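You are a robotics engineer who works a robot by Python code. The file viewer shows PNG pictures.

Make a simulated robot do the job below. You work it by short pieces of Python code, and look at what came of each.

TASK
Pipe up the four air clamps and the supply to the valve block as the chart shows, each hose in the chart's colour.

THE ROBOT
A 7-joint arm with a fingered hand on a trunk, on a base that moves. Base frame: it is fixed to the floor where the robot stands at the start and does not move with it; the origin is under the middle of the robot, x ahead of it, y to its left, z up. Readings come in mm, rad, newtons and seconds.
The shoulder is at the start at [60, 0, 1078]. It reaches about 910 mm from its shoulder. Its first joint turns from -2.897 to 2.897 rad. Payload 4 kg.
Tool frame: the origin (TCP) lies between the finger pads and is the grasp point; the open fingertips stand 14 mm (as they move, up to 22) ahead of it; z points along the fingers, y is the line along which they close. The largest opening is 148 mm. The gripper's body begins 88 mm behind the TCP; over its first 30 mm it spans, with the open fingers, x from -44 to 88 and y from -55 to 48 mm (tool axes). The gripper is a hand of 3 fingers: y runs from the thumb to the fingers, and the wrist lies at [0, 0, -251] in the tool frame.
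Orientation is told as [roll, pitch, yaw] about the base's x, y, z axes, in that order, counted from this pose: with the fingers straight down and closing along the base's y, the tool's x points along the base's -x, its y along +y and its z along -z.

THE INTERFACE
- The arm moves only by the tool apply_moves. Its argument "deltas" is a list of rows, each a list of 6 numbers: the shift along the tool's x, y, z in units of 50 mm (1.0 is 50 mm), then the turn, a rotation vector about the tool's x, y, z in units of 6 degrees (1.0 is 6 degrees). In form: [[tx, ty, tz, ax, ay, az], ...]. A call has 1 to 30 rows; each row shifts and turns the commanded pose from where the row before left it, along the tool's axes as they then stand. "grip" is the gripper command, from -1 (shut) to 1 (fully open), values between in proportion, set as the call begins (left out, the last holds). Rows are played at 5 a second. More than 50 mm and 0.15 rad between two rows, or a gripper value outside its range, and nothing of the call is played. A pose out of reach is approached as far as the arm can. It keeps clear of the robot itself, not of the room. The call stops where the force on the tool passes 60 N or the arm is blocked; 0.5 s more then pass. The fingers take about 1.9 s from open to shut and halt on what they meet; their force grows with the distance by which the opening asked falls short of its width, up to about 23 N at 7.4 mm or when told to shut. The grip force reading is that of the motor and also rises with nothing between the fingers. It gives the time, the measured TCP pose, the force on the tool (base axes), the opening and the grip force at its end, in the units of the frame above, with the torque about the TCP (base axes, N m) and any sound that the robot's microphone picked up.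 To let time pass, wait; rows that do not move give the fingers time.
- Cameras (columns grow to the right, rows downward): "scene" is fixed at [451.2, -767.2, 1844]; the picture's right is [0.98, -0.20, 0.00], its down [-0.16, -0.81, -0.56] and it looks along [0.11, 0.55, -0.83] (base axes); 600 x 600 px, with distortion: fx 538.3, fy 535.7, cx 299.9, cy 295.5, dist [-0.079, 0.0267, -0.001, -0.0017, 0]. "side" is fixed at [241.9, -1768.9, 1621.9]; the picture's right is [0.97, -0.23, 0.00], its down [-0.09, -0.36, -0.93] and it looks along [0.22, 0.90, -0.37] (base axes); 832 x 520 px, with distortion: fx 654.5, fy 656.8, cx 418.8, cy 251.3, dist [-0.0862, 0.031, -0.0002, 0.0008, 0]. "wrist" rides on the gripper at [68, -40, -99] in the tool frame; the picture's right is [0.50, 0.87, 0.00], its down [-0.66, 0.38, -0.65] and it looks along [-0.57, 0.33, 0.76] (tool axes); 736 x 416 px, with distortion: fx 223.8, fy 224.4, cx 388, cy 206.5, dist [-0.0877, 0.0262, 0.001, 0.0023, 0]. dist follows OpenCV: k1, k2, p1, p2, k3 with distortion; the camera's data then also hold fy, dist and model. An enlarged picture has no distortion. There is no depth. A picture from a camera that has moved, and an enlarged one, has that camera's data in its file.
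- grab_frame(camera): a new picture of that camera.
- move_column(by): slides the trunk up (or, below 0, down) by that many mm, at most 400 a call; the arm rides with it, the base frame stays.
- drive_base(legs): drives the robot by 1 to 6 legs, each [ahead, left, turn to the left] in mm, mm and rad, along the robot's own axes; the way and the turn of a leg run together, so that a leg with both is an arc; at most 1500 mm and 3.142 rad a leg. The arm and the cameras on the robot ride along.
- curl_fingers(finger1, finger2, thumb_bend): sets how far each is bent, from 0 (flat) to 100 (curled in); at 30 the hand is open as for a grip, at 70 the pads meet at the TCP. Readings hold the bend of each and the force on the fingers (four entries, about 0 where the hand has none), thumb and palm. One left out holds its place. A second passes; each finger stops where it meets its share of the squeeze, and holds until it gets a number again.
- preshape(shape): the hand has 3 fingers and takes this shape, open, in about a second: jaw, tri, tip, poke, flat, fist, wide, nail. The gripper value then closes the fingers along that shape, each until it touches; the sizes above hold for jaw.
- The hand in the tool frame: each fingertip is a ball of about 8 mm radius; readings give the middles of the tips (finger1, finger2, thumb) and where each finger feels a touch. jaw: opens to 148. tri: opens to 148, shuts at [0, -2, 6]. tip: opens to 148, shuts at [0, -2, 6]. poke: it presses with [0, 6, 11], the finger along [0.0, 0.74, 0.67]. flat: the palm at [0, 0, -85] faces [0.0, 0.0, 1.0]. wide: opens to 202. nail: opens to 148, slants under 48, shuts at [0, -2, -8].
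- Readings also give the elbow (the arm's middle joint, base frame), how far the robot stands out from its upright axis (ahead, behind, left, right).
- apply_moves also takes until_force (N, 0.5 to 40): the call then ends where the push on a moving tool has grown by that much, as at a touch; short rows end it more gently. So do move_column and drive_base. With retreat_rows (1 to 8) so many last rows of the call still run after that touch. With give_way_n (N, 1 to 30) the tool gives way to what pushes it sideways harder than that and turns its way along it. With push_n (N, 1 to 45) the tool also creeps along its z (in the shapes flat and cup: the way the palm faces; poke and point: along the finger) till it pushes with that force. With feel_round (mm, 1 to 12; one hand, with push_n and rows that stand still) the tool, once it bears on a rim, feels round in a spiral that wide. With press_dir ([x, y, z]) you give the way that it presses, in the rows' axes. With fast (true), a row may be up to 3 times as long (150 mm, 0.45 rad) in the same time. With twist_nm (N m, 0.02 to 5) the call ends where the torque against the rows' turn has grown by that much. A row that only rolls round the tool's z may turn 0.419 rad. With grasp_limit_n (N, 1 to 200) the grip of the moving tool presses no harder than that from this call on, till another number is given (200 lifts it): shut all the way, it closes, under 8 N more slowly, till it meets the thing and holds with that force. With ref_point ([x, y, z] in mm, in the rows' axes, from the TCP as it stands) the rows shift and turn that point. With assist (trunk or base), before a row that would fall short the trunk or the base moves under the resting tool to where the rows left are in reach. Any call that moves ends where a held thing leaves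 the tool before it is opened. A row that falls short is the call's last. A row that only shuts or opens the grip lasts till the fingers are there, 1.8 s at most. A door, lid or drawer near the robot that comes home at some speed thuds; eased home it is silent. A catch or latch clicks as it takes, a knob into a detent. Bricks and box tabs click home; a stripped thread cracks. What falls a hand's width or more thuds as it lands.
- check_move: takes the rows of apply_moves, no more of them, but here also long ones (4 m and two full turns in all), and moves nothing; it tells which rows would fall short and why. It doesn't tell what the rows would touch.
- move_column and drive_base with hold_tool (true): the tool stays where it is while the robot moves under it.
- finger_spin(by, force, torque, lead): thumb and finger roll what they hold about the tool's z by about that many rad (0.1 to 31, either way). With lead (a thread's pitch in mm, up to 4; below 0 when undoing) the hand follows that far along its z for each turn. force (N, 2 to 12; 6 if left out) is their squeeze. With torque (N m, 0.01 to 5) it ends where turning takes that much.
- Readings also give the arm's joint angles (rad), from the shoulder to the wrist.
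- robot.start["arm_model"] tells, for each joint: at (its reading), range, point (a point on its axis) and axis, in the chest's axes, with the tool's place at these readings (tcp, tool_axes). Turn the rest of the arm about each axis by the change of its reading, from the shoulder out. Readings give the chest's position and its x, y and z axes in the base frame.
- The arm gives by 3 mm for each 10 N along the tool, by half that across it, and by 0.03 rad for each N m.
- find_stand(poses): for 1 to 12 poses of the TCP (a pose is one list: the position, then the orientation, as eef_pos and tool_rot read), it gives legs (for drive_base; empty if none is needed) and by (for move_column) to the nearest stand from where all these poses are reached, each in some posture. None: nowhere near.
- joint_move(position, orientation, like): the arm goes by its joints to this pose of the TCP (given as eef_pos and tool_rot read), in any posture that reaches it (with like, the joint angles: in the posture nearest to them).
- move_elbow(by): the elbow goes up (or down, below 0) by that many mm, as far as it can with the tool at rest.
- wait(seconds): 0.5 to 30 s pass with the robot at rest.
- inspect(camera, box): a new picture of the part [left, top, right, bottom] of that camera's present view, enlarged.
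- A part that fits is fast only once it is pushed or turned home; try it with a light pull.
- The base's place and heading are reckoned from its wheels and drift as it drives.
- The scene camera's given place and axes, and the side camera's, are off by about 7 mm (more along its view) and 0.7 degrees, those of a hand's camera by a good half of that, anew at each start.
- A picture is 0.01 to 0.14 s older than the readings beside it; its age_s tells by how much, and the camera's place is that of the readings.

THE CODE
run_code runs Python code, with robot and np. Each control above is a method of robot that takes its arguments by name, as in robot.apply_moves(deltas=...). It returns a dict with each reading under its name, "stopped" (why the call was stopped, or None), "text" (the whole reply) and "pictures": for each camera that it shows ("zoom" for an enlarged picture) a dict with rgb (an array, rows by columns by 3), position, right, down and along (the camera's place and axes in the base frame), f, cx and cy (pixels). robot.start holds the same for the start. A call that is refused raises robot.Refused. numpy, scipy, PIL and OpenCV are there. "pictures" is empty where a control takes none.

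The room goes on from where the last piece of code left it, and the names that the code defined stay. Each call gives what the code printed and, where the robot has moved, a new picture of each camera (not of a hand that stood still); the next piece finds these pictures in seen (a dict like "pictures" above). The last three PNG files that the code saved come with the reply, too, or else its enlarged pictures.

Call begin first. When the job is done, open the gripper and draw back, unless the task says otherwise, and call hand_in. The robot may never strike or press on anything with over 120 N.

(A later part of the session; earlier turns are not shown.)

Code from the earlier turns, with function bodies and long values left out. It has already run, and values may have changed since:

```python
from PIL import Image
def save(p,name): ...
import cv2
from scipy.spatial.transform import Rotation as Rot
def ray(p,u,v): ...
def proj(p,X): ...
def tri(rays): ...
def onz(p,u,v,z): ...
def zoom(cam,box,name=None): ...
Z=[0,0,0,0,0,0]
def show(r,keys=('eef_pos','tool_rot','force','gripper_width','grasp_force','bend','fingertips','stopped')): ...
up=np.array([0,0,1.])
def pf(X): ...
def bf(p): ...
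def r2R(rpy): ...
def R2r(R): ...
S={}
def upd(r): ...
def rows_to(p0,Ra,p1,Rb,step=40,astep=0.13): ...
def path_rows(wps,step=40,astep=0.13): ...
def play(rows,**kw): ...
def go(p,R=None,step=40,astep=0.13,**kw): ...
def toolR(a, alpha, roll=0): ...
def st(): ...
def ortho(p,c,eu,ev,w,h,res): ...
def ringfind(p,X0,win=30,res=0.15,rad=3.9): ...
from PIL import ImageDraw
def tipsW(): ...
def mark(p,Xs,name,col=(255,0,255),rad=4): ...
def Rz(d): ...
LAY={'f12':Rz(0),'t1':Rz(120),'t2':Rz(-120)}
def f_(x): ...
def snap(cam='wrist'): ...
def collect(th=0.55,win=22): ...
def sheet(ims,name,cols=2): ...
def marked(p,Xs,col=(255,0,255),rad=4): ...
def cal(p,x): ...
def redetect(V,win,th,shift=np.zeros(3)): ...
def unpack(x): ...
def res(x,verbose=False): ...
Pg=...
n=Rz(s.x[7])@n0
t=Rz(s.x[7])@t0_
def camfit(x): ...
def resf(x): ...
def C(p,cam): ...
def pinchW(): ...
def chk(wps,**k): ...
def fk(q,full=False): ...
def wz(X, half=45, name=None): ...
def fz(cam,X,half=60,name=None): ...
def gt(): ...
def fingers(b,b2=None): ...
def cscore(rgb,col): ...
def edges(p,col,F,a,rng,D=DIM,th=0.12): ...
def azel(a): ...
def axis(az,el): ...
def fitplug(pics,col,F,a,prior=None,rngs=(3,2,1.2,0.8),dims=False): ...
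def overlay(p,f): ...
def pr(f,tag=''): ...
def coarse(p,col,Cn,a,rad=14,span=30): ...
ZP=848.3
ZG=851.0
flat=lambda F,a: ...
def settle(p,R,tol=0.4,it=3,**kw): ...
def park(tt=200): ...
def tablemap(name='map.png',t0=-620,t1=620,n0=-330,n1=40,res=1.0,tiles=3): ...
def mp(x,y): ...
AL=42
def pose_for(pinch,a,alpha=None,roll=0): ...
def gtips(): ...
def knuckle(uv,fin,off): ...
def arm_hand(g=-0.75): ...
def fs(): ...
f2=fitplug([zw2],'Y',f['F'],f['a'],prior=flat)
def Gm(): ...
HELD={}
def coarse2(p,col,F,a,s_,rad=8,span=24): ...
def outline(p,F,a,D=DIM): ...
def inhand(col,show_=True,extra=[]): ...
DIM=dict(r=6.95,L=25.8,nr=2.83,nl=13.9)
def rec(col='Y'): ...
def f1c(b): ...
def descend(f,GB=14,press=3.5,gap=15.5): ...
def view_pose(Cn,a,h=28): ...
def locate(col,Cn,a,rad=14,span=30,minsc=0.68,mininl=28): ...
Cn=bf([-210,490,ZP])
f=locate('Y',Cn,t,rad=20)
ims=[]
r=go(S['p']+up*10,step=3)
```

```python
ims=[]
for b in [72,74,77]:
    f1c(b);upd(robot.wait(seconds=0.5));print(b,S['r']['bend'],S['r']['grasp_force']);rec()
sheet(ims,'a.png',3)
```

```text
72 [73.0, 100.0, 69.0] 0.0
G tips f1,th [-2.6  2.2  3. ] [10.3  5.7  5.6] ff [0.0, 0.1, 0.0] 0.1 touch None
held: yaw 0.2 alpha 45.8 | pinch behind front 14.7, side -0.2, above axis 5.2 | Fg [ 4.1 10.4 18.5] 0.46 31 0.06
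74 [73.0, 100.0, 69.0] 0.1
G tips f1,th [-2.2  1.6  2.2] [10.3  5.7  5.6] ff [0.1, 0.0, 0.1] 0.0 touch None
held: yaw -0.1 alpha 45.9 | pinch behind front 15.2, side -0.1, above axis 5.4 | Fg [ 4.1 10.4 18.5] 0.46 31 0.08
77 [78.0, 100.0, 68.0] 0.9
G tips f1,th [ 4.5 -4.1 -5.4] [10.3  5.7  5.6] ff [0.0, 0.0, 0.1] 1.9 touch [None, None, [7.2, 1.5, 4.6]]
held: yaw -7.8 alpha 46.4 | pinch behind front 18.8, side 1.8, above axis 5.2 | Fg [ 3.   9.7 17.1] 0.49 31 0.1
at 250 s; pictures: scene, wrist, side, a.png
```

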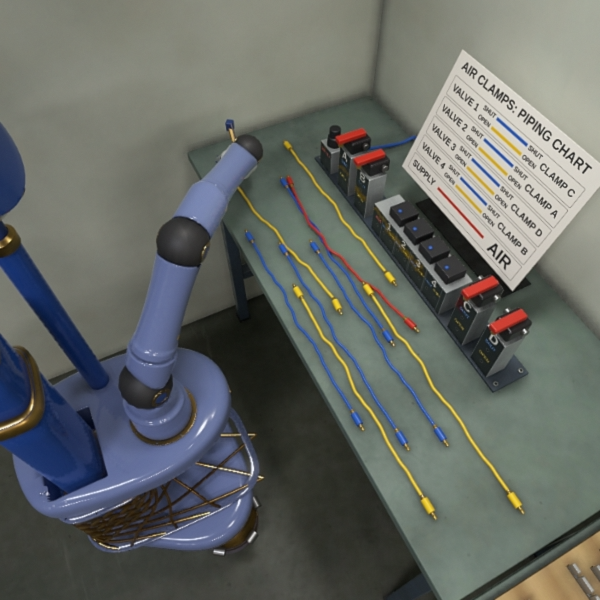

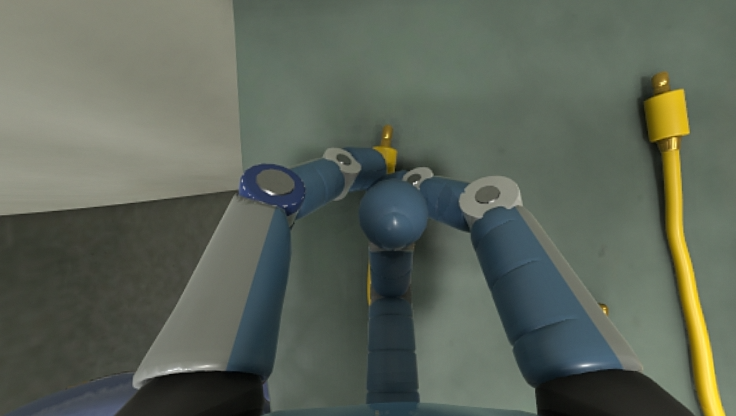

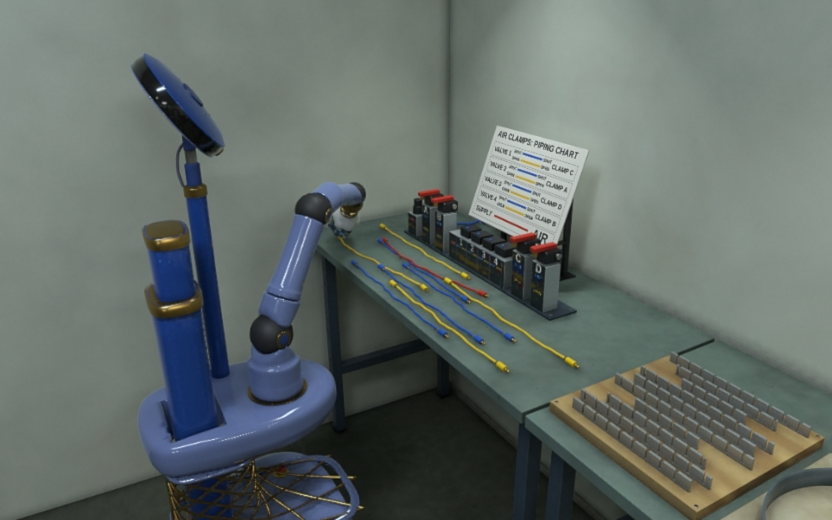

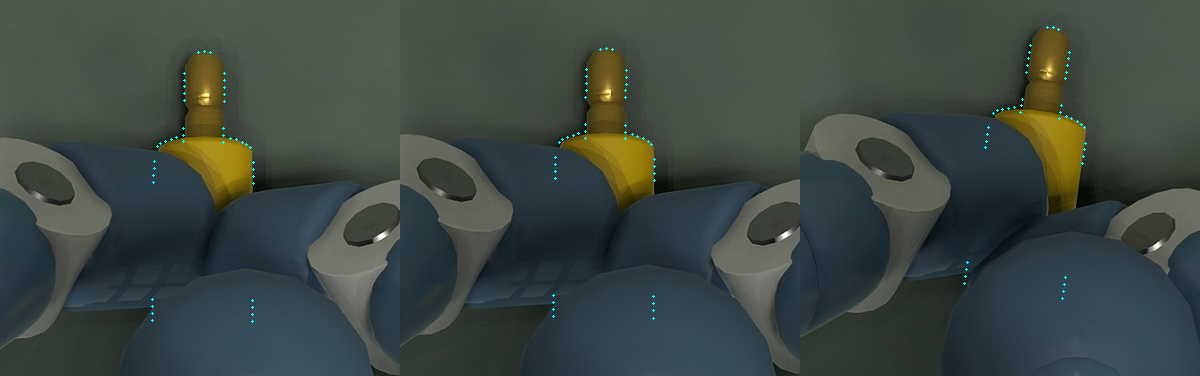

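```python
def fingers(b1,bt): return upd(robot.curl_fingers(finger1=b1,thumb_bend=bt))
fingers(60,55);go(S['p']+up*25);fingers(60,55)
th=np.radians(15);Mt=np.array([[np.cos(th),0,-np.sin(th)],[0,1,0],[np.sin(th),0,np.cos(th)]]);L1=Mt@LAY['t1']
print(gtips().round(1).tolist())
PIN=np.array([-0.6,6.5,2.2])
Cn=f['F']-13*f['a'];go(*view_pose(Cn,f['a']))
f=locate('Y',Cn,f['a'],rad=20)
fingers(63,58);print(gtips().round(1).tolist())
def descend(f,GB=14,press=3.0):
    g=f['F']-GB*f['a'];g[2]=ZG+2
    go(*pose_for(g+up*6,f['a']),step=10);settle(*pose_for(g,f['a']),tol=0.6,it=2)
    r=upd(robot.apply_moves(deltas=path_rows([(S['p']-up*9,None)],step=1.0),until_force=press));upd(robot.wait(seconds=0.5))
    print('down',pf(tipsW()).round(1).tolist(),S['r']['mean force'],(r['stopped'] or 'NO TOUCH')[:20]);fs()
descend(f,press=2)
ims=[]
fingers(73,70);upd(robot.wait(seconds=0.5));print(pf(tipsW()).round(1).tolist(),S['r']['mean force']);rec()
r=go(S['p']+up*10,step=3)
if not r['stopped']:
    upd(robot.wait(seconds=0.5));rec()
    upd(robot.wait(seconds=5));rec()
sheet(ims,'a.png',3)
```

```text
[[-23.5, 14.0, -0.4], [12.9, 21.1, -43.4], [21.7, 13.1, 4.8]]
plug 0.81 F [-218.2  519.9  848.3] az/el [88.7 -0. ] [55] 50 0.07
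[[-19.3, 10.1, 1.1], [12.9, 21.1, -43.4], [19.8, 11.9, 3.9]]
down [[-199.4, 507.9, 851.1], [-232.2, 487.0, 891.6], [-237.5, 509.9, 850.5]] [0.1, -0.36, 0.56] stopped in row 8: th
G tips f1,th [-19.3  10.1   1.1] [18.8 10.5  2.3] ff [0.1, 0.1, 0.1] 0.3 touch None
[[-200.1, 502.1, 849.6], [-232.7, 484.7, 896.5], [-224.1, 505.2, 849.1]] [-4.66, 0.52, 14.37]
G tips f1,th [-19.2   2.5   3.3] [4.8 4.1 5.4] ff [8.4, 0.0, 0.0] 20.2 touch [[-13.7, 2.0, 5.1], None, [0.9, 0.4, 11.9]]
held: yaw -9.3 alpha 42.8 | pinch behind front 14.8, side 0.3, above axis 1.8 | Fg [-9.8 12.7 15.6] 0.8 35 0.04
G tips f1,th [-21.5   0.3   2.9] [1.4 0.8 2.6] ff [12.3, 0.0, 0.1] 11.8 touch [[-16.8, 1.1, 3.6], None, [-3.6, 2.3, 8.2]]
held: yaw -9.0 alpha 42.6 | pinch behind front 13.4, side -0.6, above axis 3.7 | Fg [-11.6   7.9  14.5] 0.74 37 0.04
G tips f1,th [-21.5   0.3   2.9] [1.4 0.8 2.6] ff [12.2, 0.0, 0.0] 11.8 touch [[-17.0, -0.4, 4.4], None, [-3.2, 2.2, 9.0]]
held: yaw -9.1 alpha 42.5 | pinch behind front 13.5, side -0.6, above axis 4.0 | Fg [-11.6   7.8  14.8] 0.74 37 0.05
at 269 s; pictures: scene, wrist, side, a.png
```

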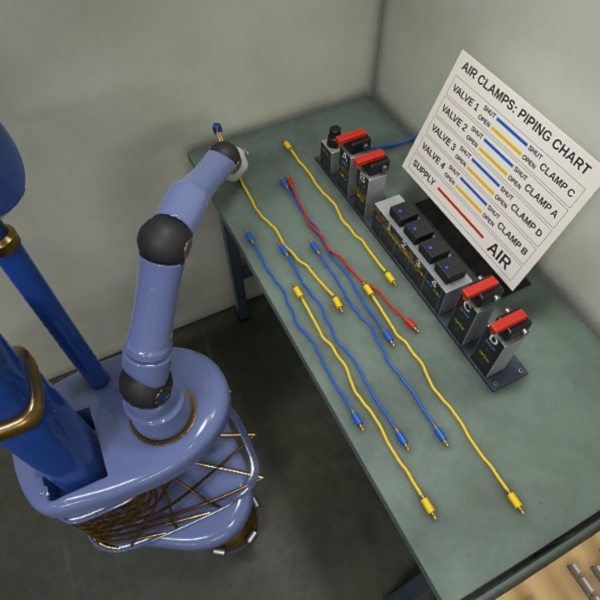

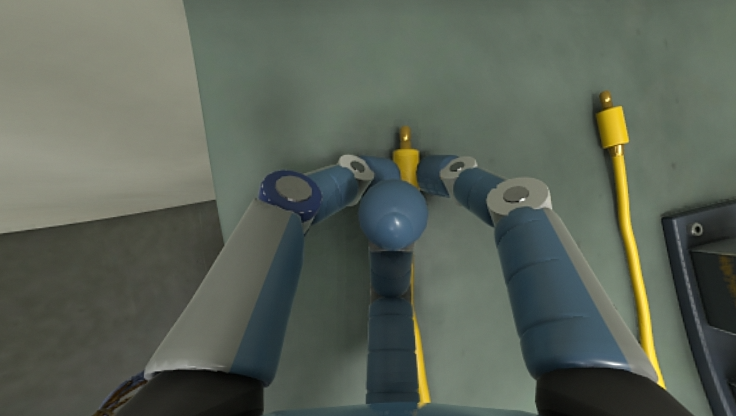

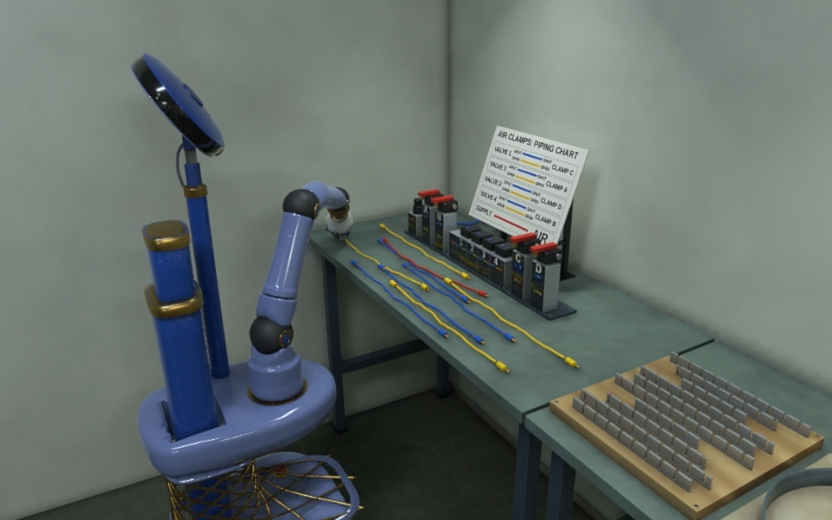

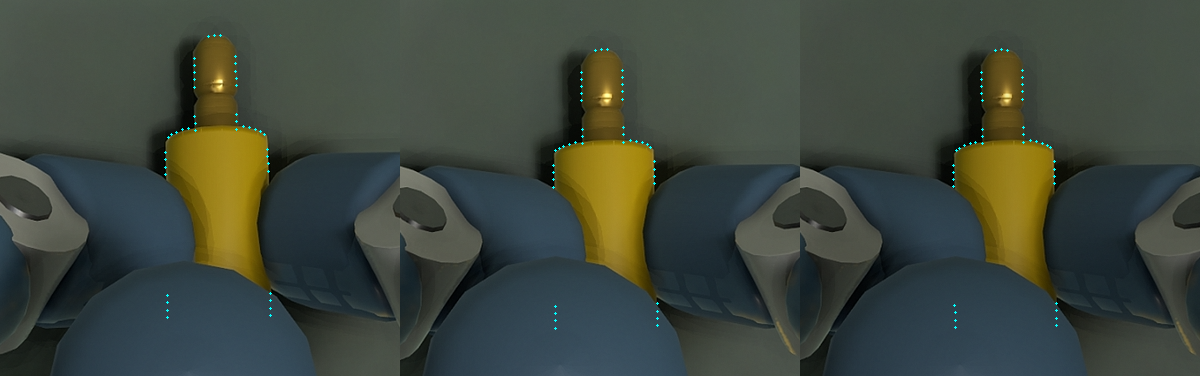

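```python
def plugW(): G=Gm();return S['p']+G@HELD['F'],G@HELD['a']
def held_pose(F,a,roll=0):
    # tool pose that puts the held plug's sleeve front at F, its axis along a
    ah=HELD['a'];uh=np.cross(ah,[1,0,0]);uh/=np.linalg.norm(uh);A=np.stack([ah,np.cross(uh,ah),uh],1)
    a=a/np.linalg.norm(a);u=up-a*(a@up);u/=np.linalg.norm(u);u=Rot.from_rotvec(a*np.radians(roll)).apply(u);B=np.stack([a,np.cross(u,a),u],1)
    G=B@A.T;return F-G@HELD['F'],G@L1
def hp(nn,tt,zz,az=0,el=0,roll=0): return held_pose(bf([nn,tt,zz]),axis(np.radians(az),np.radians(el)),roll)
ims=[];F,a=plugW();print(pf(F),np.degrees(azel(a)))
for w_ in [(-205,490,866,60),(-190,450,868,40),(-170,400,870,25)]:
    r=go(*hp(*w_),step=10,astep=0.06)
    if r['stopped']: break
    upd(robot.wait(seconds=0.5));rec()
sheet(ims,'a.png',3)
```

```text
[-206.06674106  514.53632671  848.72277671] [79.61611289 -0.34604275]
STOPPED stopped in row 4: the held thing left the tool; the commanded pose is now the measured one
Traceback (most recent call last):
  File "code46", line 14, in <module>
    sheet(ims,'a.png',3)
    ~~~~~^^^^^^^^^^^^^^^
  File "code19", line 3, in sheet
    h=max(i.shape[0] for i in ims);w_=max(i.shape[1] for i in ims);rows=(len(ims)+cols-1)//cols
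ValueError: max() iterable argument is empty
at 270 s; pictures: scene, wrist, side
```

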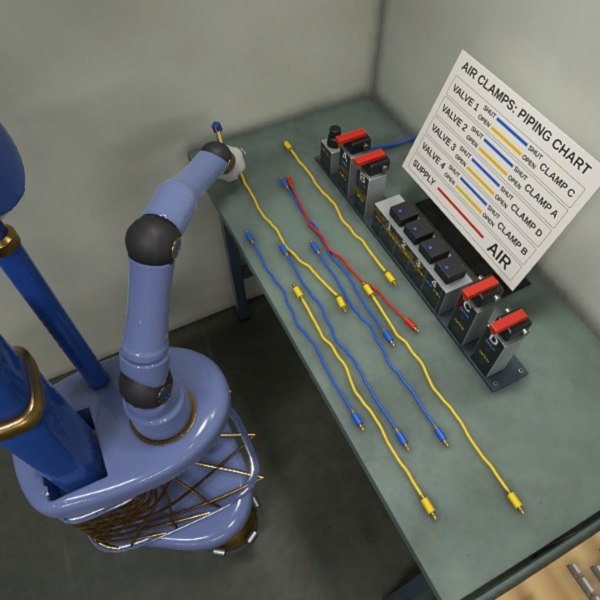

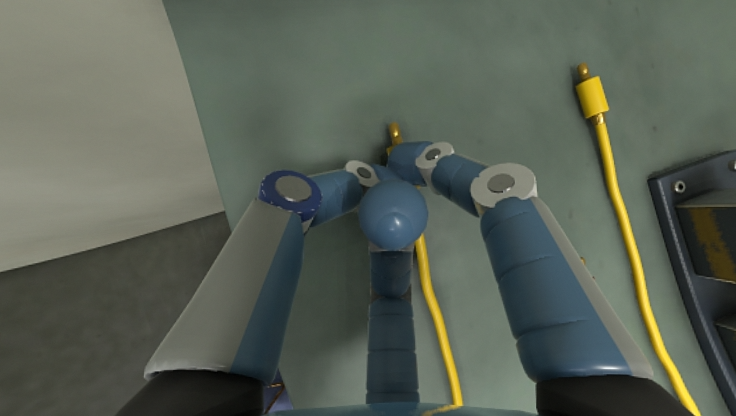

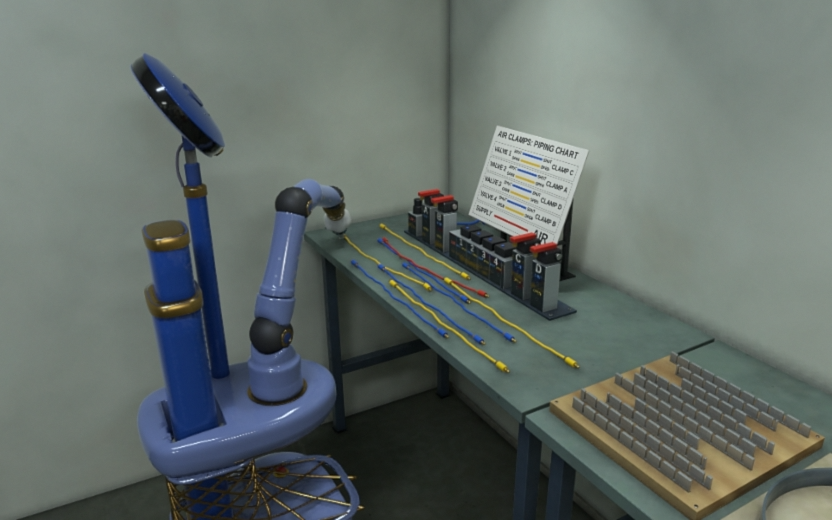

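```python
fingers(58,52);go(S['p']+up*30)
Cn=bf([-203,480,ZP]);a=axis(np.radians(80),0);go(*view_pose(Cn,a))
f=locate('Y',Cn,a,rad=20)
go(S['p']+up*50)
upd(robot.apply_moves(deltas=[Z]*10,grip=-0.2))
for i in range(2): upd(robot.curl_fingers(thumb_bend=100))
def pair(b): return upd(robot.curl_fingers(finger1=b,finger2=b))
pair(62);L1=np.eye(3);AL=27;PIN=np.array([0,7.5,5.8])
def fs():
    r=S['r'];g=gtips();tc=r.get('touch');tc=[None if x is None else (L1@np.array(x)).round(1).tolist() for x in tc] if tc else None
    print('G tips',g.round(1).tolist(),'ff',r['finger forces'][:2],r['finger forces'][4],'touch',tc)
go(*pose_for(f['F']-13*f['a']+up*50,f['a']));st()
g=f['F']-12*f['a'];g[2]=ZG+2
go(*pose_for(g+up*8,f['a']),step=12);settle(*pose_for(g,f['a']),tol=0.6,it=2)
pair(64);fs()
r=upd(robot.apply_moves(deltas=path_rows([(S['p']-up*9,None)],step=1.0),until_force=2.5));upd(robot.wait(seconds=0.5))
print('down',pf(tipsW()).round(1).tolist(),S['r']['mean force'],(r['stopped'] or 'NO TOUCH')[:20]);fs()
pair(74);upd(robot.wait(seconds=0.5));print(pf(tipsW()).round(1).tolist(),S['r']['mean force']);fs()
r=go(S['p']+up*12,step=3);upd(robot.wait(seconds=1));fs()
wz(pinchW(),25,'a.png');
```

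```text
plug 0.82 F [-205.4  510.6  848.3] az/el [85.5  0. ] [49] 48 0.08
pf [-206.2  489.6  899. ] rot [0.467, -0.006, 0.204] F [-1.1, 1.0, -0.5] q [-0.48  0.7   0.63  0.83 -0.15  1.31 -0.59] elb [-422.  137. 1045.] bend [62.0, 62.0, 100.0] ff [0.0, 0.0, 0.0, 0.1, 0.1, 0.0] t 284.7 
G tips [[17.0, 10.1, 6.8], [-16.8, 9.3, 6.3], [-0.4, 27.6, -37.5]] ff [0.0, 0.0] 0.0 touch None
down [[-222.7, 501.8, 850.4], [-189.0, 498.3, 850.9], [-206.0, 496.0, 897.3]] [-0.04, 0.08, 1.67] stopped in row 6: th
G tips [[16.7, 10.1, 6.2], [-17.1, 9.5, 5.4], [-0.4, 27.6, -37.5]] ff [0.9, 0.6] 0.0 touch [[17.6, 4.9, 14.9], [-17.6, 5.1, 15.0], None]
[[-217.0, 491.6, 851.6], [-192.7, 495.5, 851.2], [-207.5, 495.0, 901.6]] [-1.47, 0.67, 4.02]
G tips [[9.2, 0.8, 2.7], [-14.8, 5.7, 5.7], [-0.2, 27.6, -39.8]] ff [7.5, 10.7] 0.0 touch [[3.9, 2.1, 8.4], [-11.9, 2.7, 10.6], None]
G tips [[8.4, 1.6, 2.7], [-16.1, 3.6, 6.3], [-0.1, 26.9, -41.0]] ff [6.5, 6.1] 0.0 touch [[2.9, 2.2, 9.0], [-10.9, 1.0, 6.8], None]
at 294 s; pictures: scene, wrist, side, a.png
```

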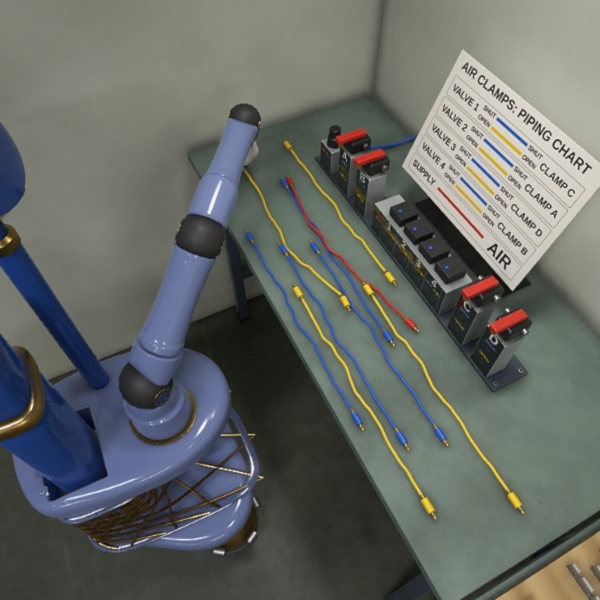

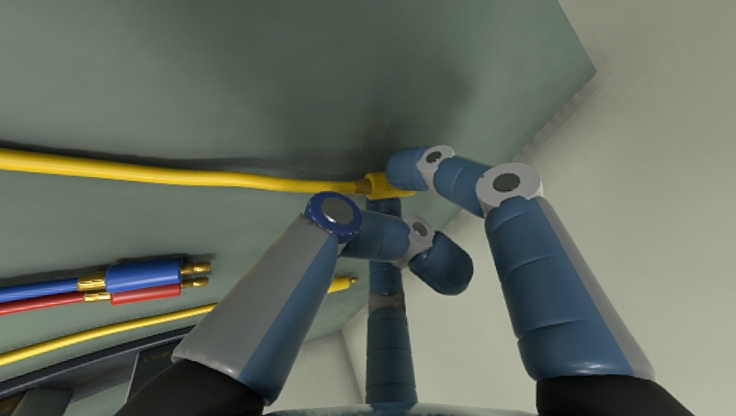

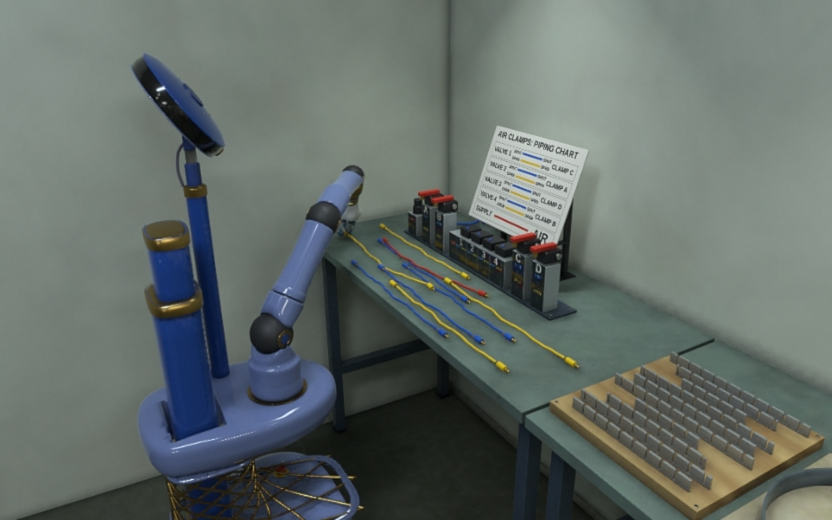

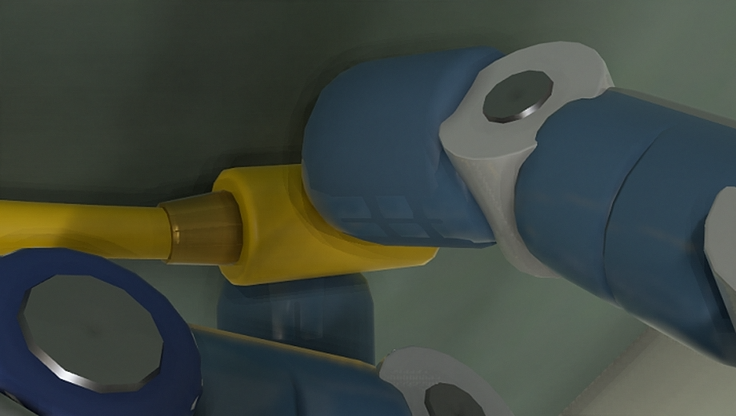

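```python
PIN=np.array([-3.8,2,7.5]);c0=pinchW();ims=[]
for az in [75,60,45,30]:
    r=go(*pose_for(c0,axis(np.radians(az),0)),step=10,astep=0.05)
    if r['stopped']: break
    upd(robot.wait(seconds=0.5));print(az,S['r']['moment']);fs();ims.append(wz(pinchW(),25)['rgb'])
if ims: sheet(ims,'a.png')
```

```text
75 [0.02, 0.01, 0.01]
G tips [[8.4, 1.6, 2.7], [-16.1, 4.8, 6.3], [-0.1, 26.9, -41.0]] ff [6.3, 6.0] 0.0 touch [[3.1, 2.6, 8.6], [-10.5, 2.3, 6.6], None]
60 [-0.01, -0.02, 0.0]
G tips [[8.1, -0.1, 3.0], [-16.1, 4.8, 6.3], [-0.1, 26.9, -41.0]] ff [6.4, 6.1] 0.1 touch [[3.1, 2.4, 9.1], [-11.0, 2.5, 6.8], None]
45 [0.0, -0.03, 0.01]
G tips [[8.5, -0.7, 2.2], [-16.1, 4.8, 6.3], [-0.1, 26.9, -41.0]] ff [6.4, 6.3] 0.0 touch [[2.3, 1.7, 8.7], [-11.3, 2.3, 6.9], None]
30 [-0.02, -0.02, 0.04]
G tips [[8.5, -0.7, 2.2], [-15.2, 4.8, 6.7], [-0.1, 26.9, -41.0]] ff [6.5, 6.3] 0.0 touch [[3.1, 1.9, 8.6], [-11.2, 3.2, 7.0], None]
at 303 s; pictures: scene, wrist, side, a.png
```

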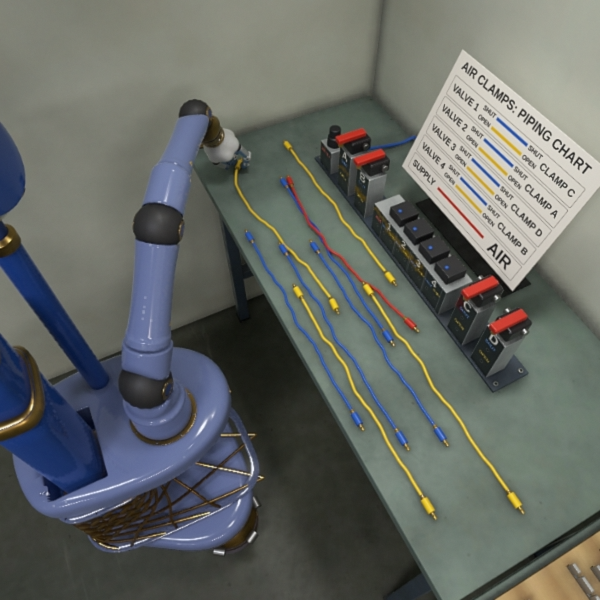

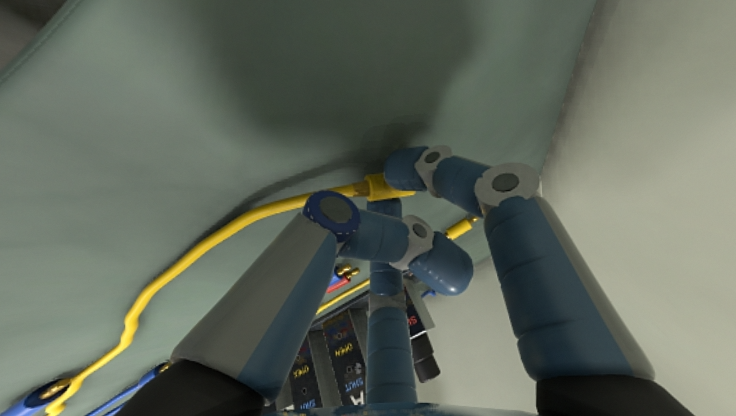

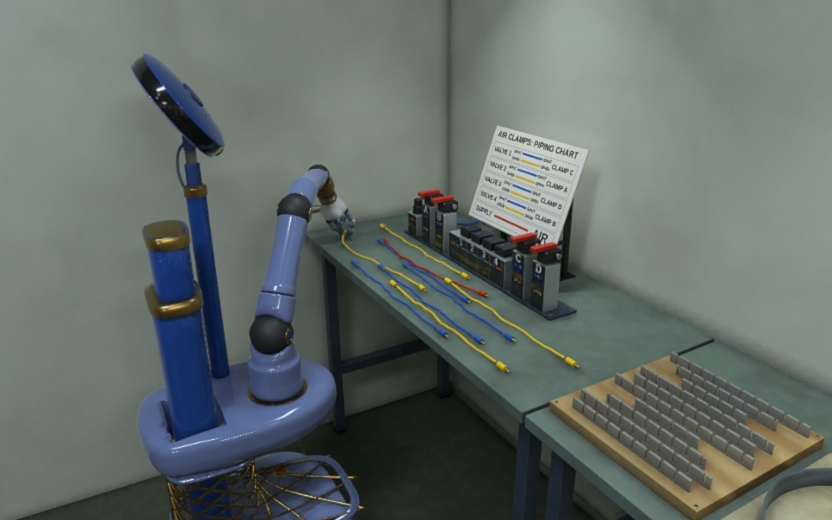

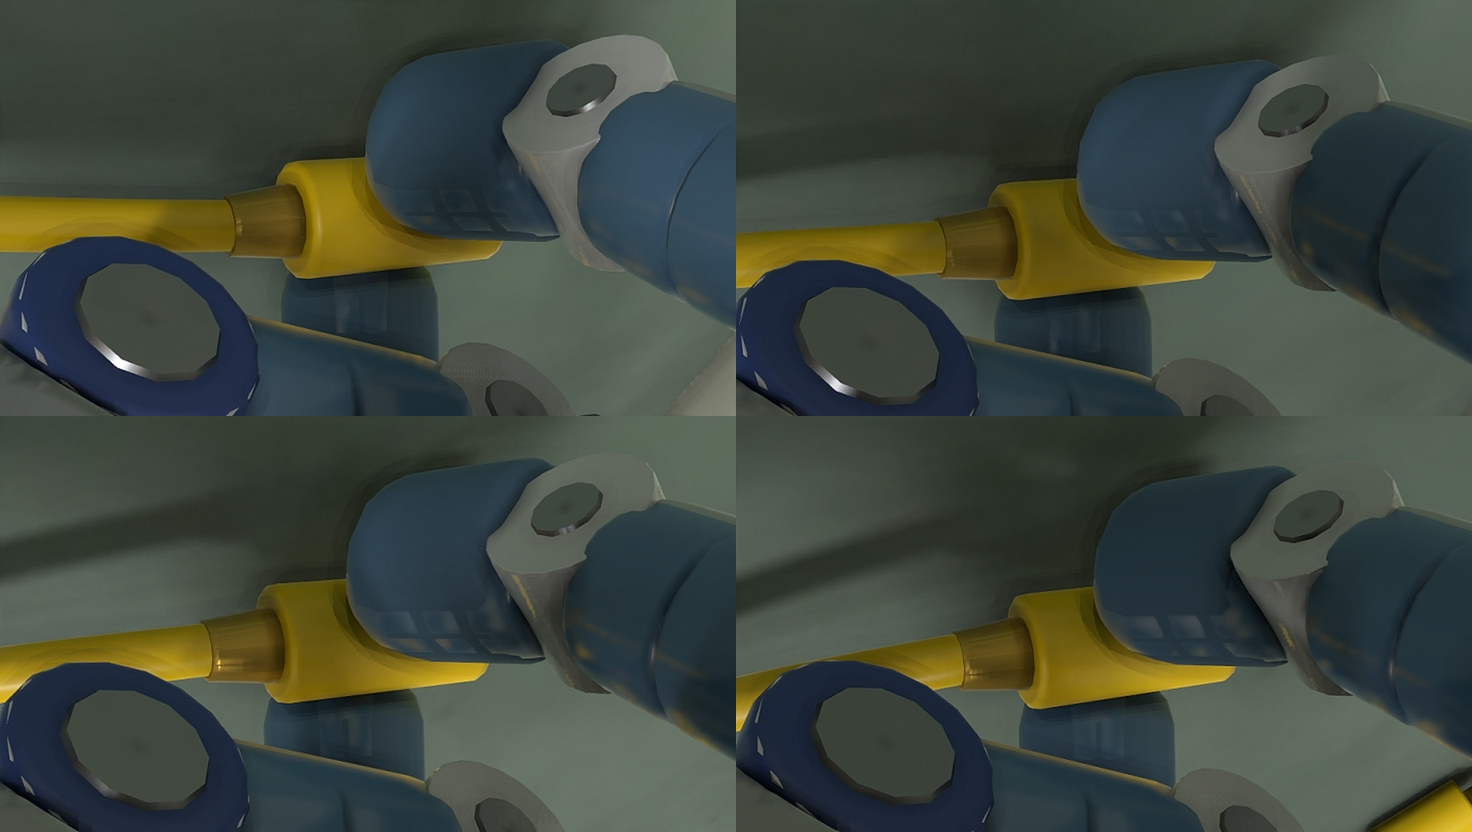

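```python
for w_ in [(-180,440,890,30),(-150,360,895,30),(-120,280,895,25),(-95,215,890,15),(-75,205,879,0)]:
    r=go(*pose_for(bf(w_[:3]),axis(np.radians(w_[3]),0)),step=10,astep=0.05)
    fs()
    if r['stopped']: break
upd(robot.wait(seconds=0.5));st()
Fh=pinchW()+14*n
zw2=wz(Fh+10*n,45);zs=fz('side',Fh+15*n,45);zq=fz('scene',Fh+15*n,45)
fg=dict(F=Fh,a=n,D=DIM)
sheet([overlay(zs,fg),overlay(zq,fg)[40:560]],'a.png',2);save(zw2,'b.png')
```

```text
G tips [[8.5, -0.7, 2.2], [-15.2, 4.8, 6.7], [-0.1, 26.9, -41.0]] ff [6.0, 5.8] 0.1 touch [[2.6, 2.0, 8.2], [-10.3, 3.6, 7.5], None]
G tips [[7.6, 0.6, 2.3], [-16.4, 4.8, 5.3], [-0.1, 26.9, -41.0]] ff [6.1, 5.8] 0.0 touch [[1.3, 2.6, 8.3], [-11.0, 4.2, 6.5], None]
G tips [[7.6, 0.6, 2.3], [-16.4, 4.8, 5.3], [-0.1, 26.9, -41.0]] ff [6.2, 5.6] 0.0 touch [[2.4, 1.9, 7.7], [-11.2, 3.7, 8.1], None]
G tips [[7.6, 0.6, 2.3], [-16.4, 3.9, 6.3], [-0.1, 26.9, -41.0]] ff [6.1, 5.7] 0.0 touch [[1.3, 2.7, 9.5], [-11.3, 4.6, 7.8], None]
G tips [[7.6, 0.6, 2.3], [-16.4, 3.9, 6.3], [-0.1, 26.9, -41.0]] ff [6.0, 5.4] 0.0 touch [[1.7, 3.0, 8.8], [-11.7, 3.8, 8.5], None]
pf [-79.7 210.7 882.4] rot [0.469, 0.001, -1.284] F [0.4, -0.11, 0.11] q [-0.4   0.36  0.08  1.33 -0.26  1.04  0.53] elb [-486.   69. 1110.] bend [72.0, 66.0, 100.0] ff [6.1, 5.3, 0.1, 0.0, 0.0, 0.1] t 313.5
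at 314 s; pictures: scene, wrist, side, a.png, b.png
```

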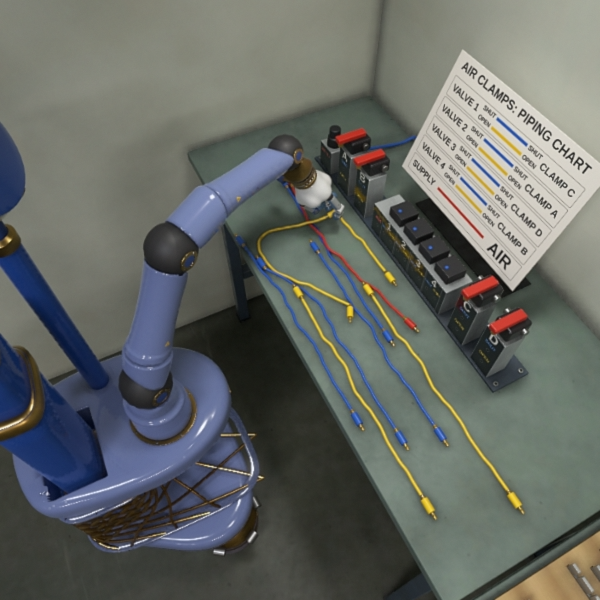

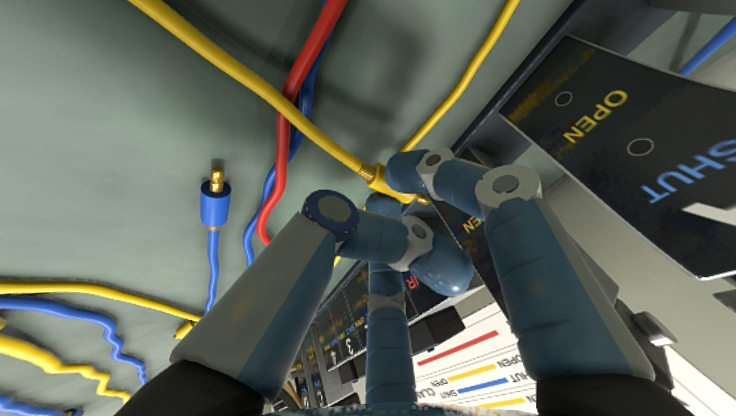

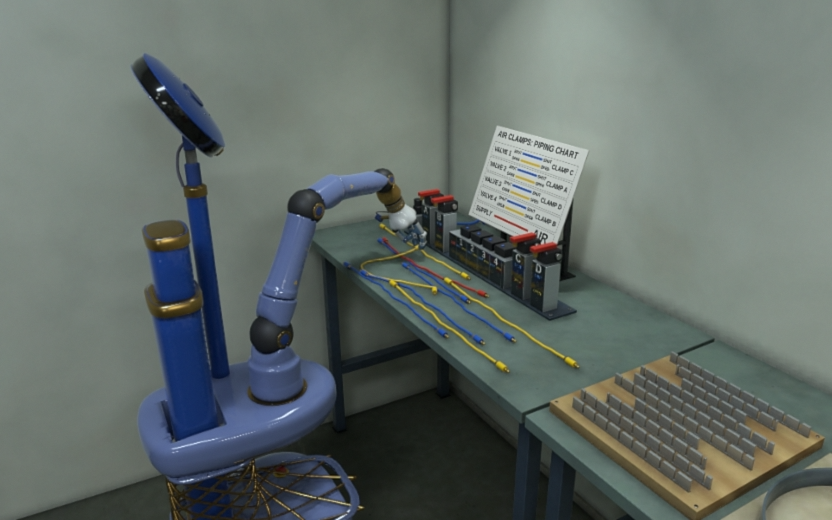

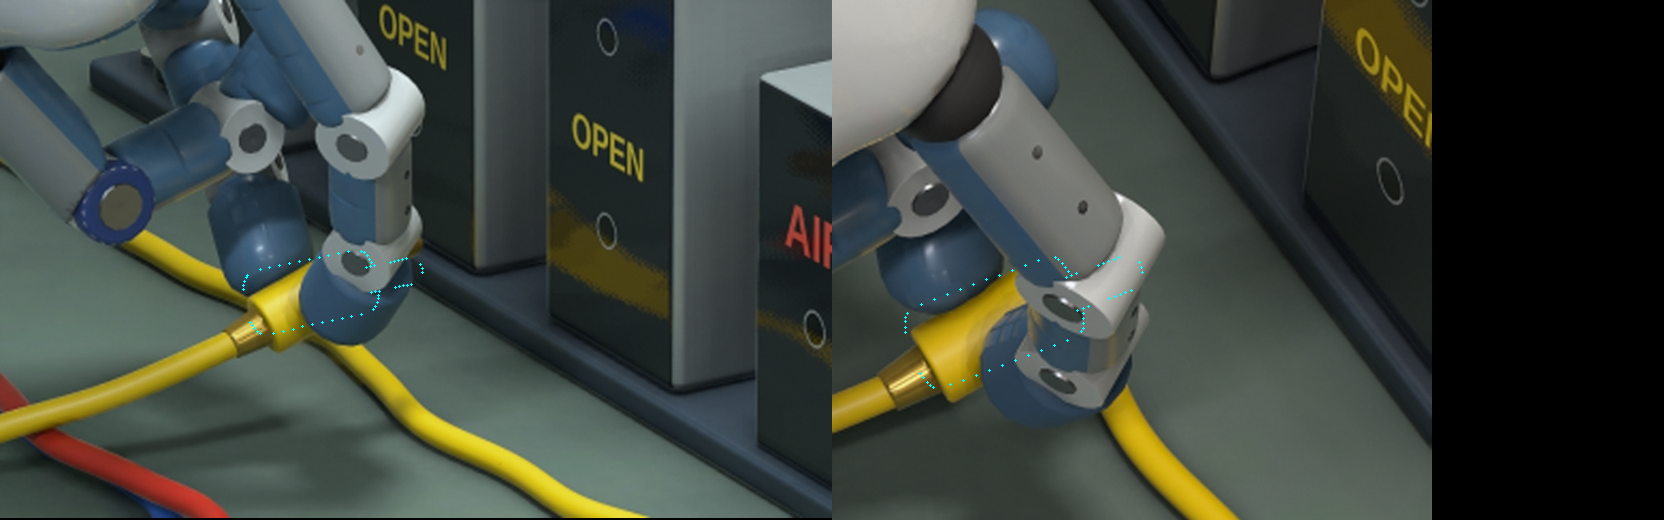

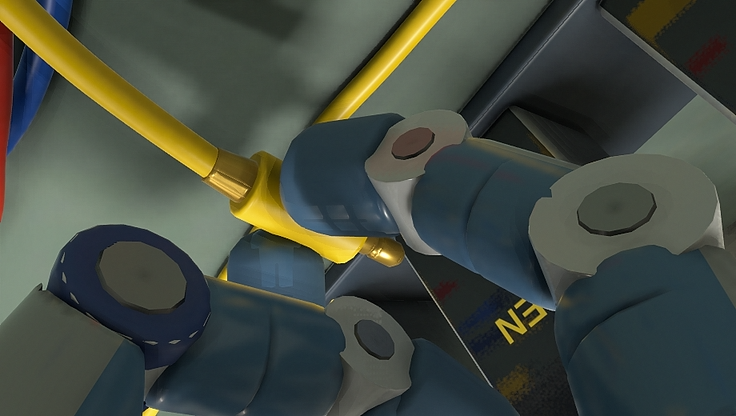

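```python
tipX,e=tri([ray(zw2,402,258),ray(zs,424,243)]);ferX,e2=tri([ray(zw2,210,166),ray(zs,231,345),ray(zq,890-832,392+40)])
print(pf(tipX),e,pf(ferX),e2,np.linalg.norm(tipX-ferX),np.degrees(azel((tipX-ferX)/np.linalg.norm(tipX-ferX))))
for p_,uv in((zs,(231,345)),(zq,(58,432))): print(pf(tri([ray(zw2,210,166),ray(p_,*uv)])[0]))
tablemap();
```

```text
[-45.32440961 204.74053911 885.49041027] [2.3900115032303413, 2.3900115032304328] [-91.4585912  207.7287921  868.97317184] [2.421467530793307, 1.6289226041478182, 0.8241690532012258] 49.09288677911768 [-3.70604687 19.66065736]
[-91.06250406 207.91718946 869.15015786]
[-90.98002684 207.50949443 869.74969496]
at 314 s; pictures: map.png
```

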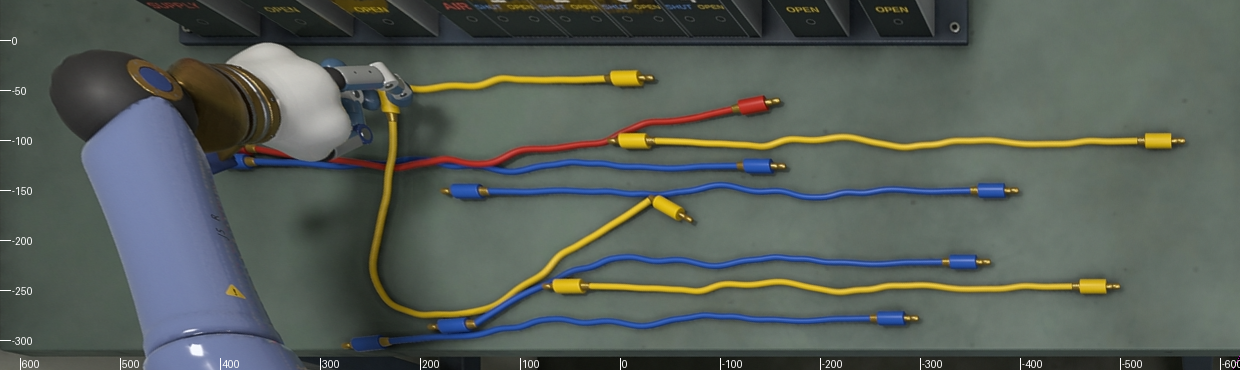

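```python
w=C(snap(),'wrist')
for k in ['AO','AS','BO','BS']:
    Xr,uv,sc_=ringfind(w,Pg[k],26,rad=4.0);print('wrist',k,(pf(Xr)-pf(Pg[k])).round(1),round(sc_,2))
for nm,p_ in(('side',zs),('scene',zq)):
    Xr,uv,sc_=ringfind(p_,Pg['BO'],20,rad=4.0);print(nm,(pf(Xr)-pf(Pg['BO'])).round(1),round(sc_,2))
print(S['r']['chest position'],S['r']['robot x, y, heading'])
a1=fz('scene',bf([-170,-40,ZP]),45);a2=fz('side',bf([-290,230,ZP]),60)
sheet([a1['rgb'],a2['rgb']],'a.png')
```

```text
wrist AO [ 0.  -0.3  2.2] 0.85
wrist AS [-0.  -0.2  1.6] 0.82
wrist BO [ 0.  -5.5  0. ] 0.28
wrist BS [ 0.   6.6 -5.2] 0.36
side [ 0.   0.5 -0.5] 0.88
scene [-0.   0.1 -0.2] 0.88
[151.8, -231.2, 807.5] [151.4, -231.2, 0.267]
at 314 s; pictures: a.png
```

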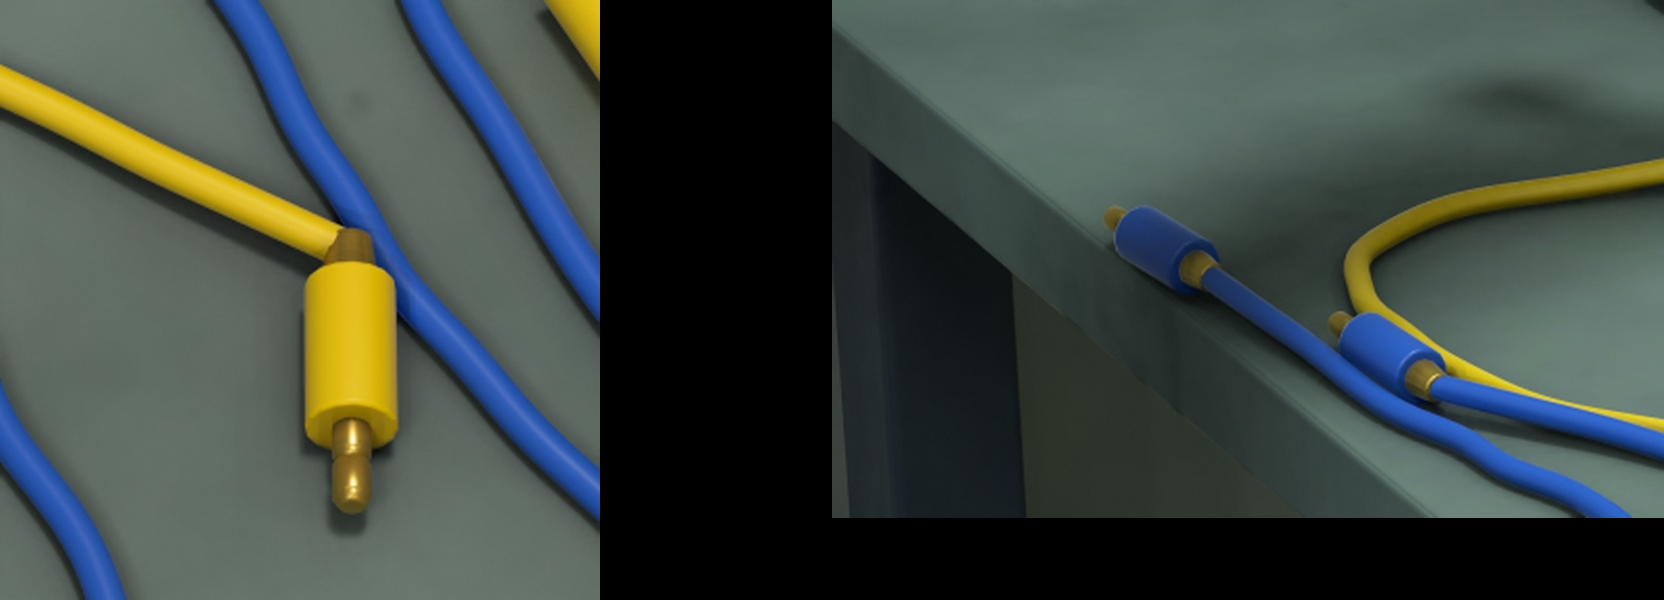

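```python
RAD=[np.array([.866,.5,0]),np.array([-.866,.5,0]),np.array([0,-1.,0])];ZZ=np.array([0,0,1.])
def capsules():
    T=np.array(S['r']['fingertips']);out=[]
    for i in range(3):
        if T[i][2]<-25: pts=[T[i],RAD[i]*-8-34*ZZ,RAD[i]*23-39*ZZ,RAD[i]*38-80*ZZ]
        else: pts=[T[i]+RAD[i]*2-ZZ,T[i]+17*RAD[i]-13*ZZ,T[i]+32*RAD[i]-41*ZZ,RAD[i]*38-80*ZZ]
        pts=[S['p']+S['R']@q for q in pts]
        for j in range(3): out.append((pts[j],pts[j+1],[10,11.5,11.5][j]))
    out.append((S['p']-112*S['R'][:,2],S['p']-250*S['R'][:,2],40));return out
def occluded(p,P,caps):
    m=np.zeros(len(P),bool);o=p['position'];D=P-o;L=np.linalg.norm(D,axis=1);D=D/L[:,None]
    for a,b,r in caps:
        if p['cam']=='wrist' and r>30: continue
        for s_ in np.linspace(0,1,9):
            c=a+(b-a)*s_-o;al=D@c;d=np.linalg.norm(c-al[:,None]*D,axis=1);m|=(d<r)&(al<L-2)
    return m
_edges=edges
def edges(p,col,F,a,rng,D=DIM,th=0.12):
    e,sc=_edges(p,col,F,a,rng,D,th)
    if 'caps' in p and e:
        m=occluded(p,outline(p,F,a,D)[0],p['caps']);e=[k for k in e if not m[k[0]]]
    return e,sc
def overlay(p,f):
    im=Image.fromarray(p['rgb'].astype(np.uint8));d=ImageDraw.Draw(im);P=outline(p,f['F'],f['a'],f['D'])[0]
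    m=occluded(p,P,p['caps']) if 'caps' in p else np.zeros(len(P),bool)
    for (u,v),o in zip(proj(p,P),m): d.ellipse([u-1,v-1,u+1,v+1],fill=(255,0,255) if o else (0,255,255))
    return np.array(im)
WOFF=np.array([0,0,-2.])
def three(F):
    pics=[wz(F,36),fz('side',F,36),fz('scene',F,36)];cp=capsules()
    for p_,c in zip(pics,('wrist','side','scene')): p_['cam']=c;p_['caps']=cp
    pics[0]['position']=pics[0]['position']+WOFF;return pics
def crop(p,f,h=200,w=250):
    u,v=proj(p,f['F'])[0].astype(int);im=np.pad(overlay(p,f),((h,h),(w,w),(0,0)));u=np.clip(u,0,p['rgb'].shape[1]);v=np.clip(v,0,p['rgb'].shape[0]);return im[v:v+2*h,u:u+2*w]
def measure(col,rngs=(2.5,1.5,1,0.7),name='a.png'):
    F,a=plugW();pics=three(F);f=fitplug(pics,col,F,a,rngs=rngs);G=Gm()
    HELD.update(F=G.T@(f['F']-S['p']),a=G.T@f['a'],col=col,f=f,pics=pics);pr(f,'held');print('   tip',pf(f['F']+14*f['a']).round(1),'Fg',HELD['F'].round(1),'yaw/alpha',np.degrees([np.arcsin(HELD['a'][0]),np.arctan2(HELD['a'][2],HELD['a'][1])]).round(1))
    if name: sheet([crop(p_,f) for p_ in pics],name,3)
    return f
a=(tipX-ferX)/np.linalg.norm(tipX-ferX);HELD.update(F=Gm().T@(tipX-14.5*a-S['p']),a=Gm().T@a)
measure('Y',name='a.png')
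go(*pose_for(pinchW(),n,17),astep=0.04);upd(robot.wait(seconds=0.5));fs()
measure('Y',rngs=(4,2.5,1.5,1,0.7),name='b.png');
```

```text
held F [-58.4 206.1 880.8] az/el [-3.9 20.2] [30, 11, 4] 36 0.08
   tip [-45.3 205.2 885.7] Fg [-4.6 18.3 11. ] yaw/alpha [-3.6  6.6]
G tips [[7.6, 0.6, 2.3], [-16.4, 3.9, 6.3], [-0.1, 26.9, -41.0]] ff [5.9, 5.4] 0.0 touch [[2.6, 2.9, 10.6], [-11.0, 5.4, 8.3], None]
held F [-57.9 205.7 879.2] az/el [-4.8 12.1] [38, 8, 11] 50 0.08
   tip [-44.3 204.5 882.2] Fg [-7.  17.2 10.9] yaw/alpha [-4.6  4.9]
at 316 s; pictures: scene, wrist, side, a.png, b.png
```

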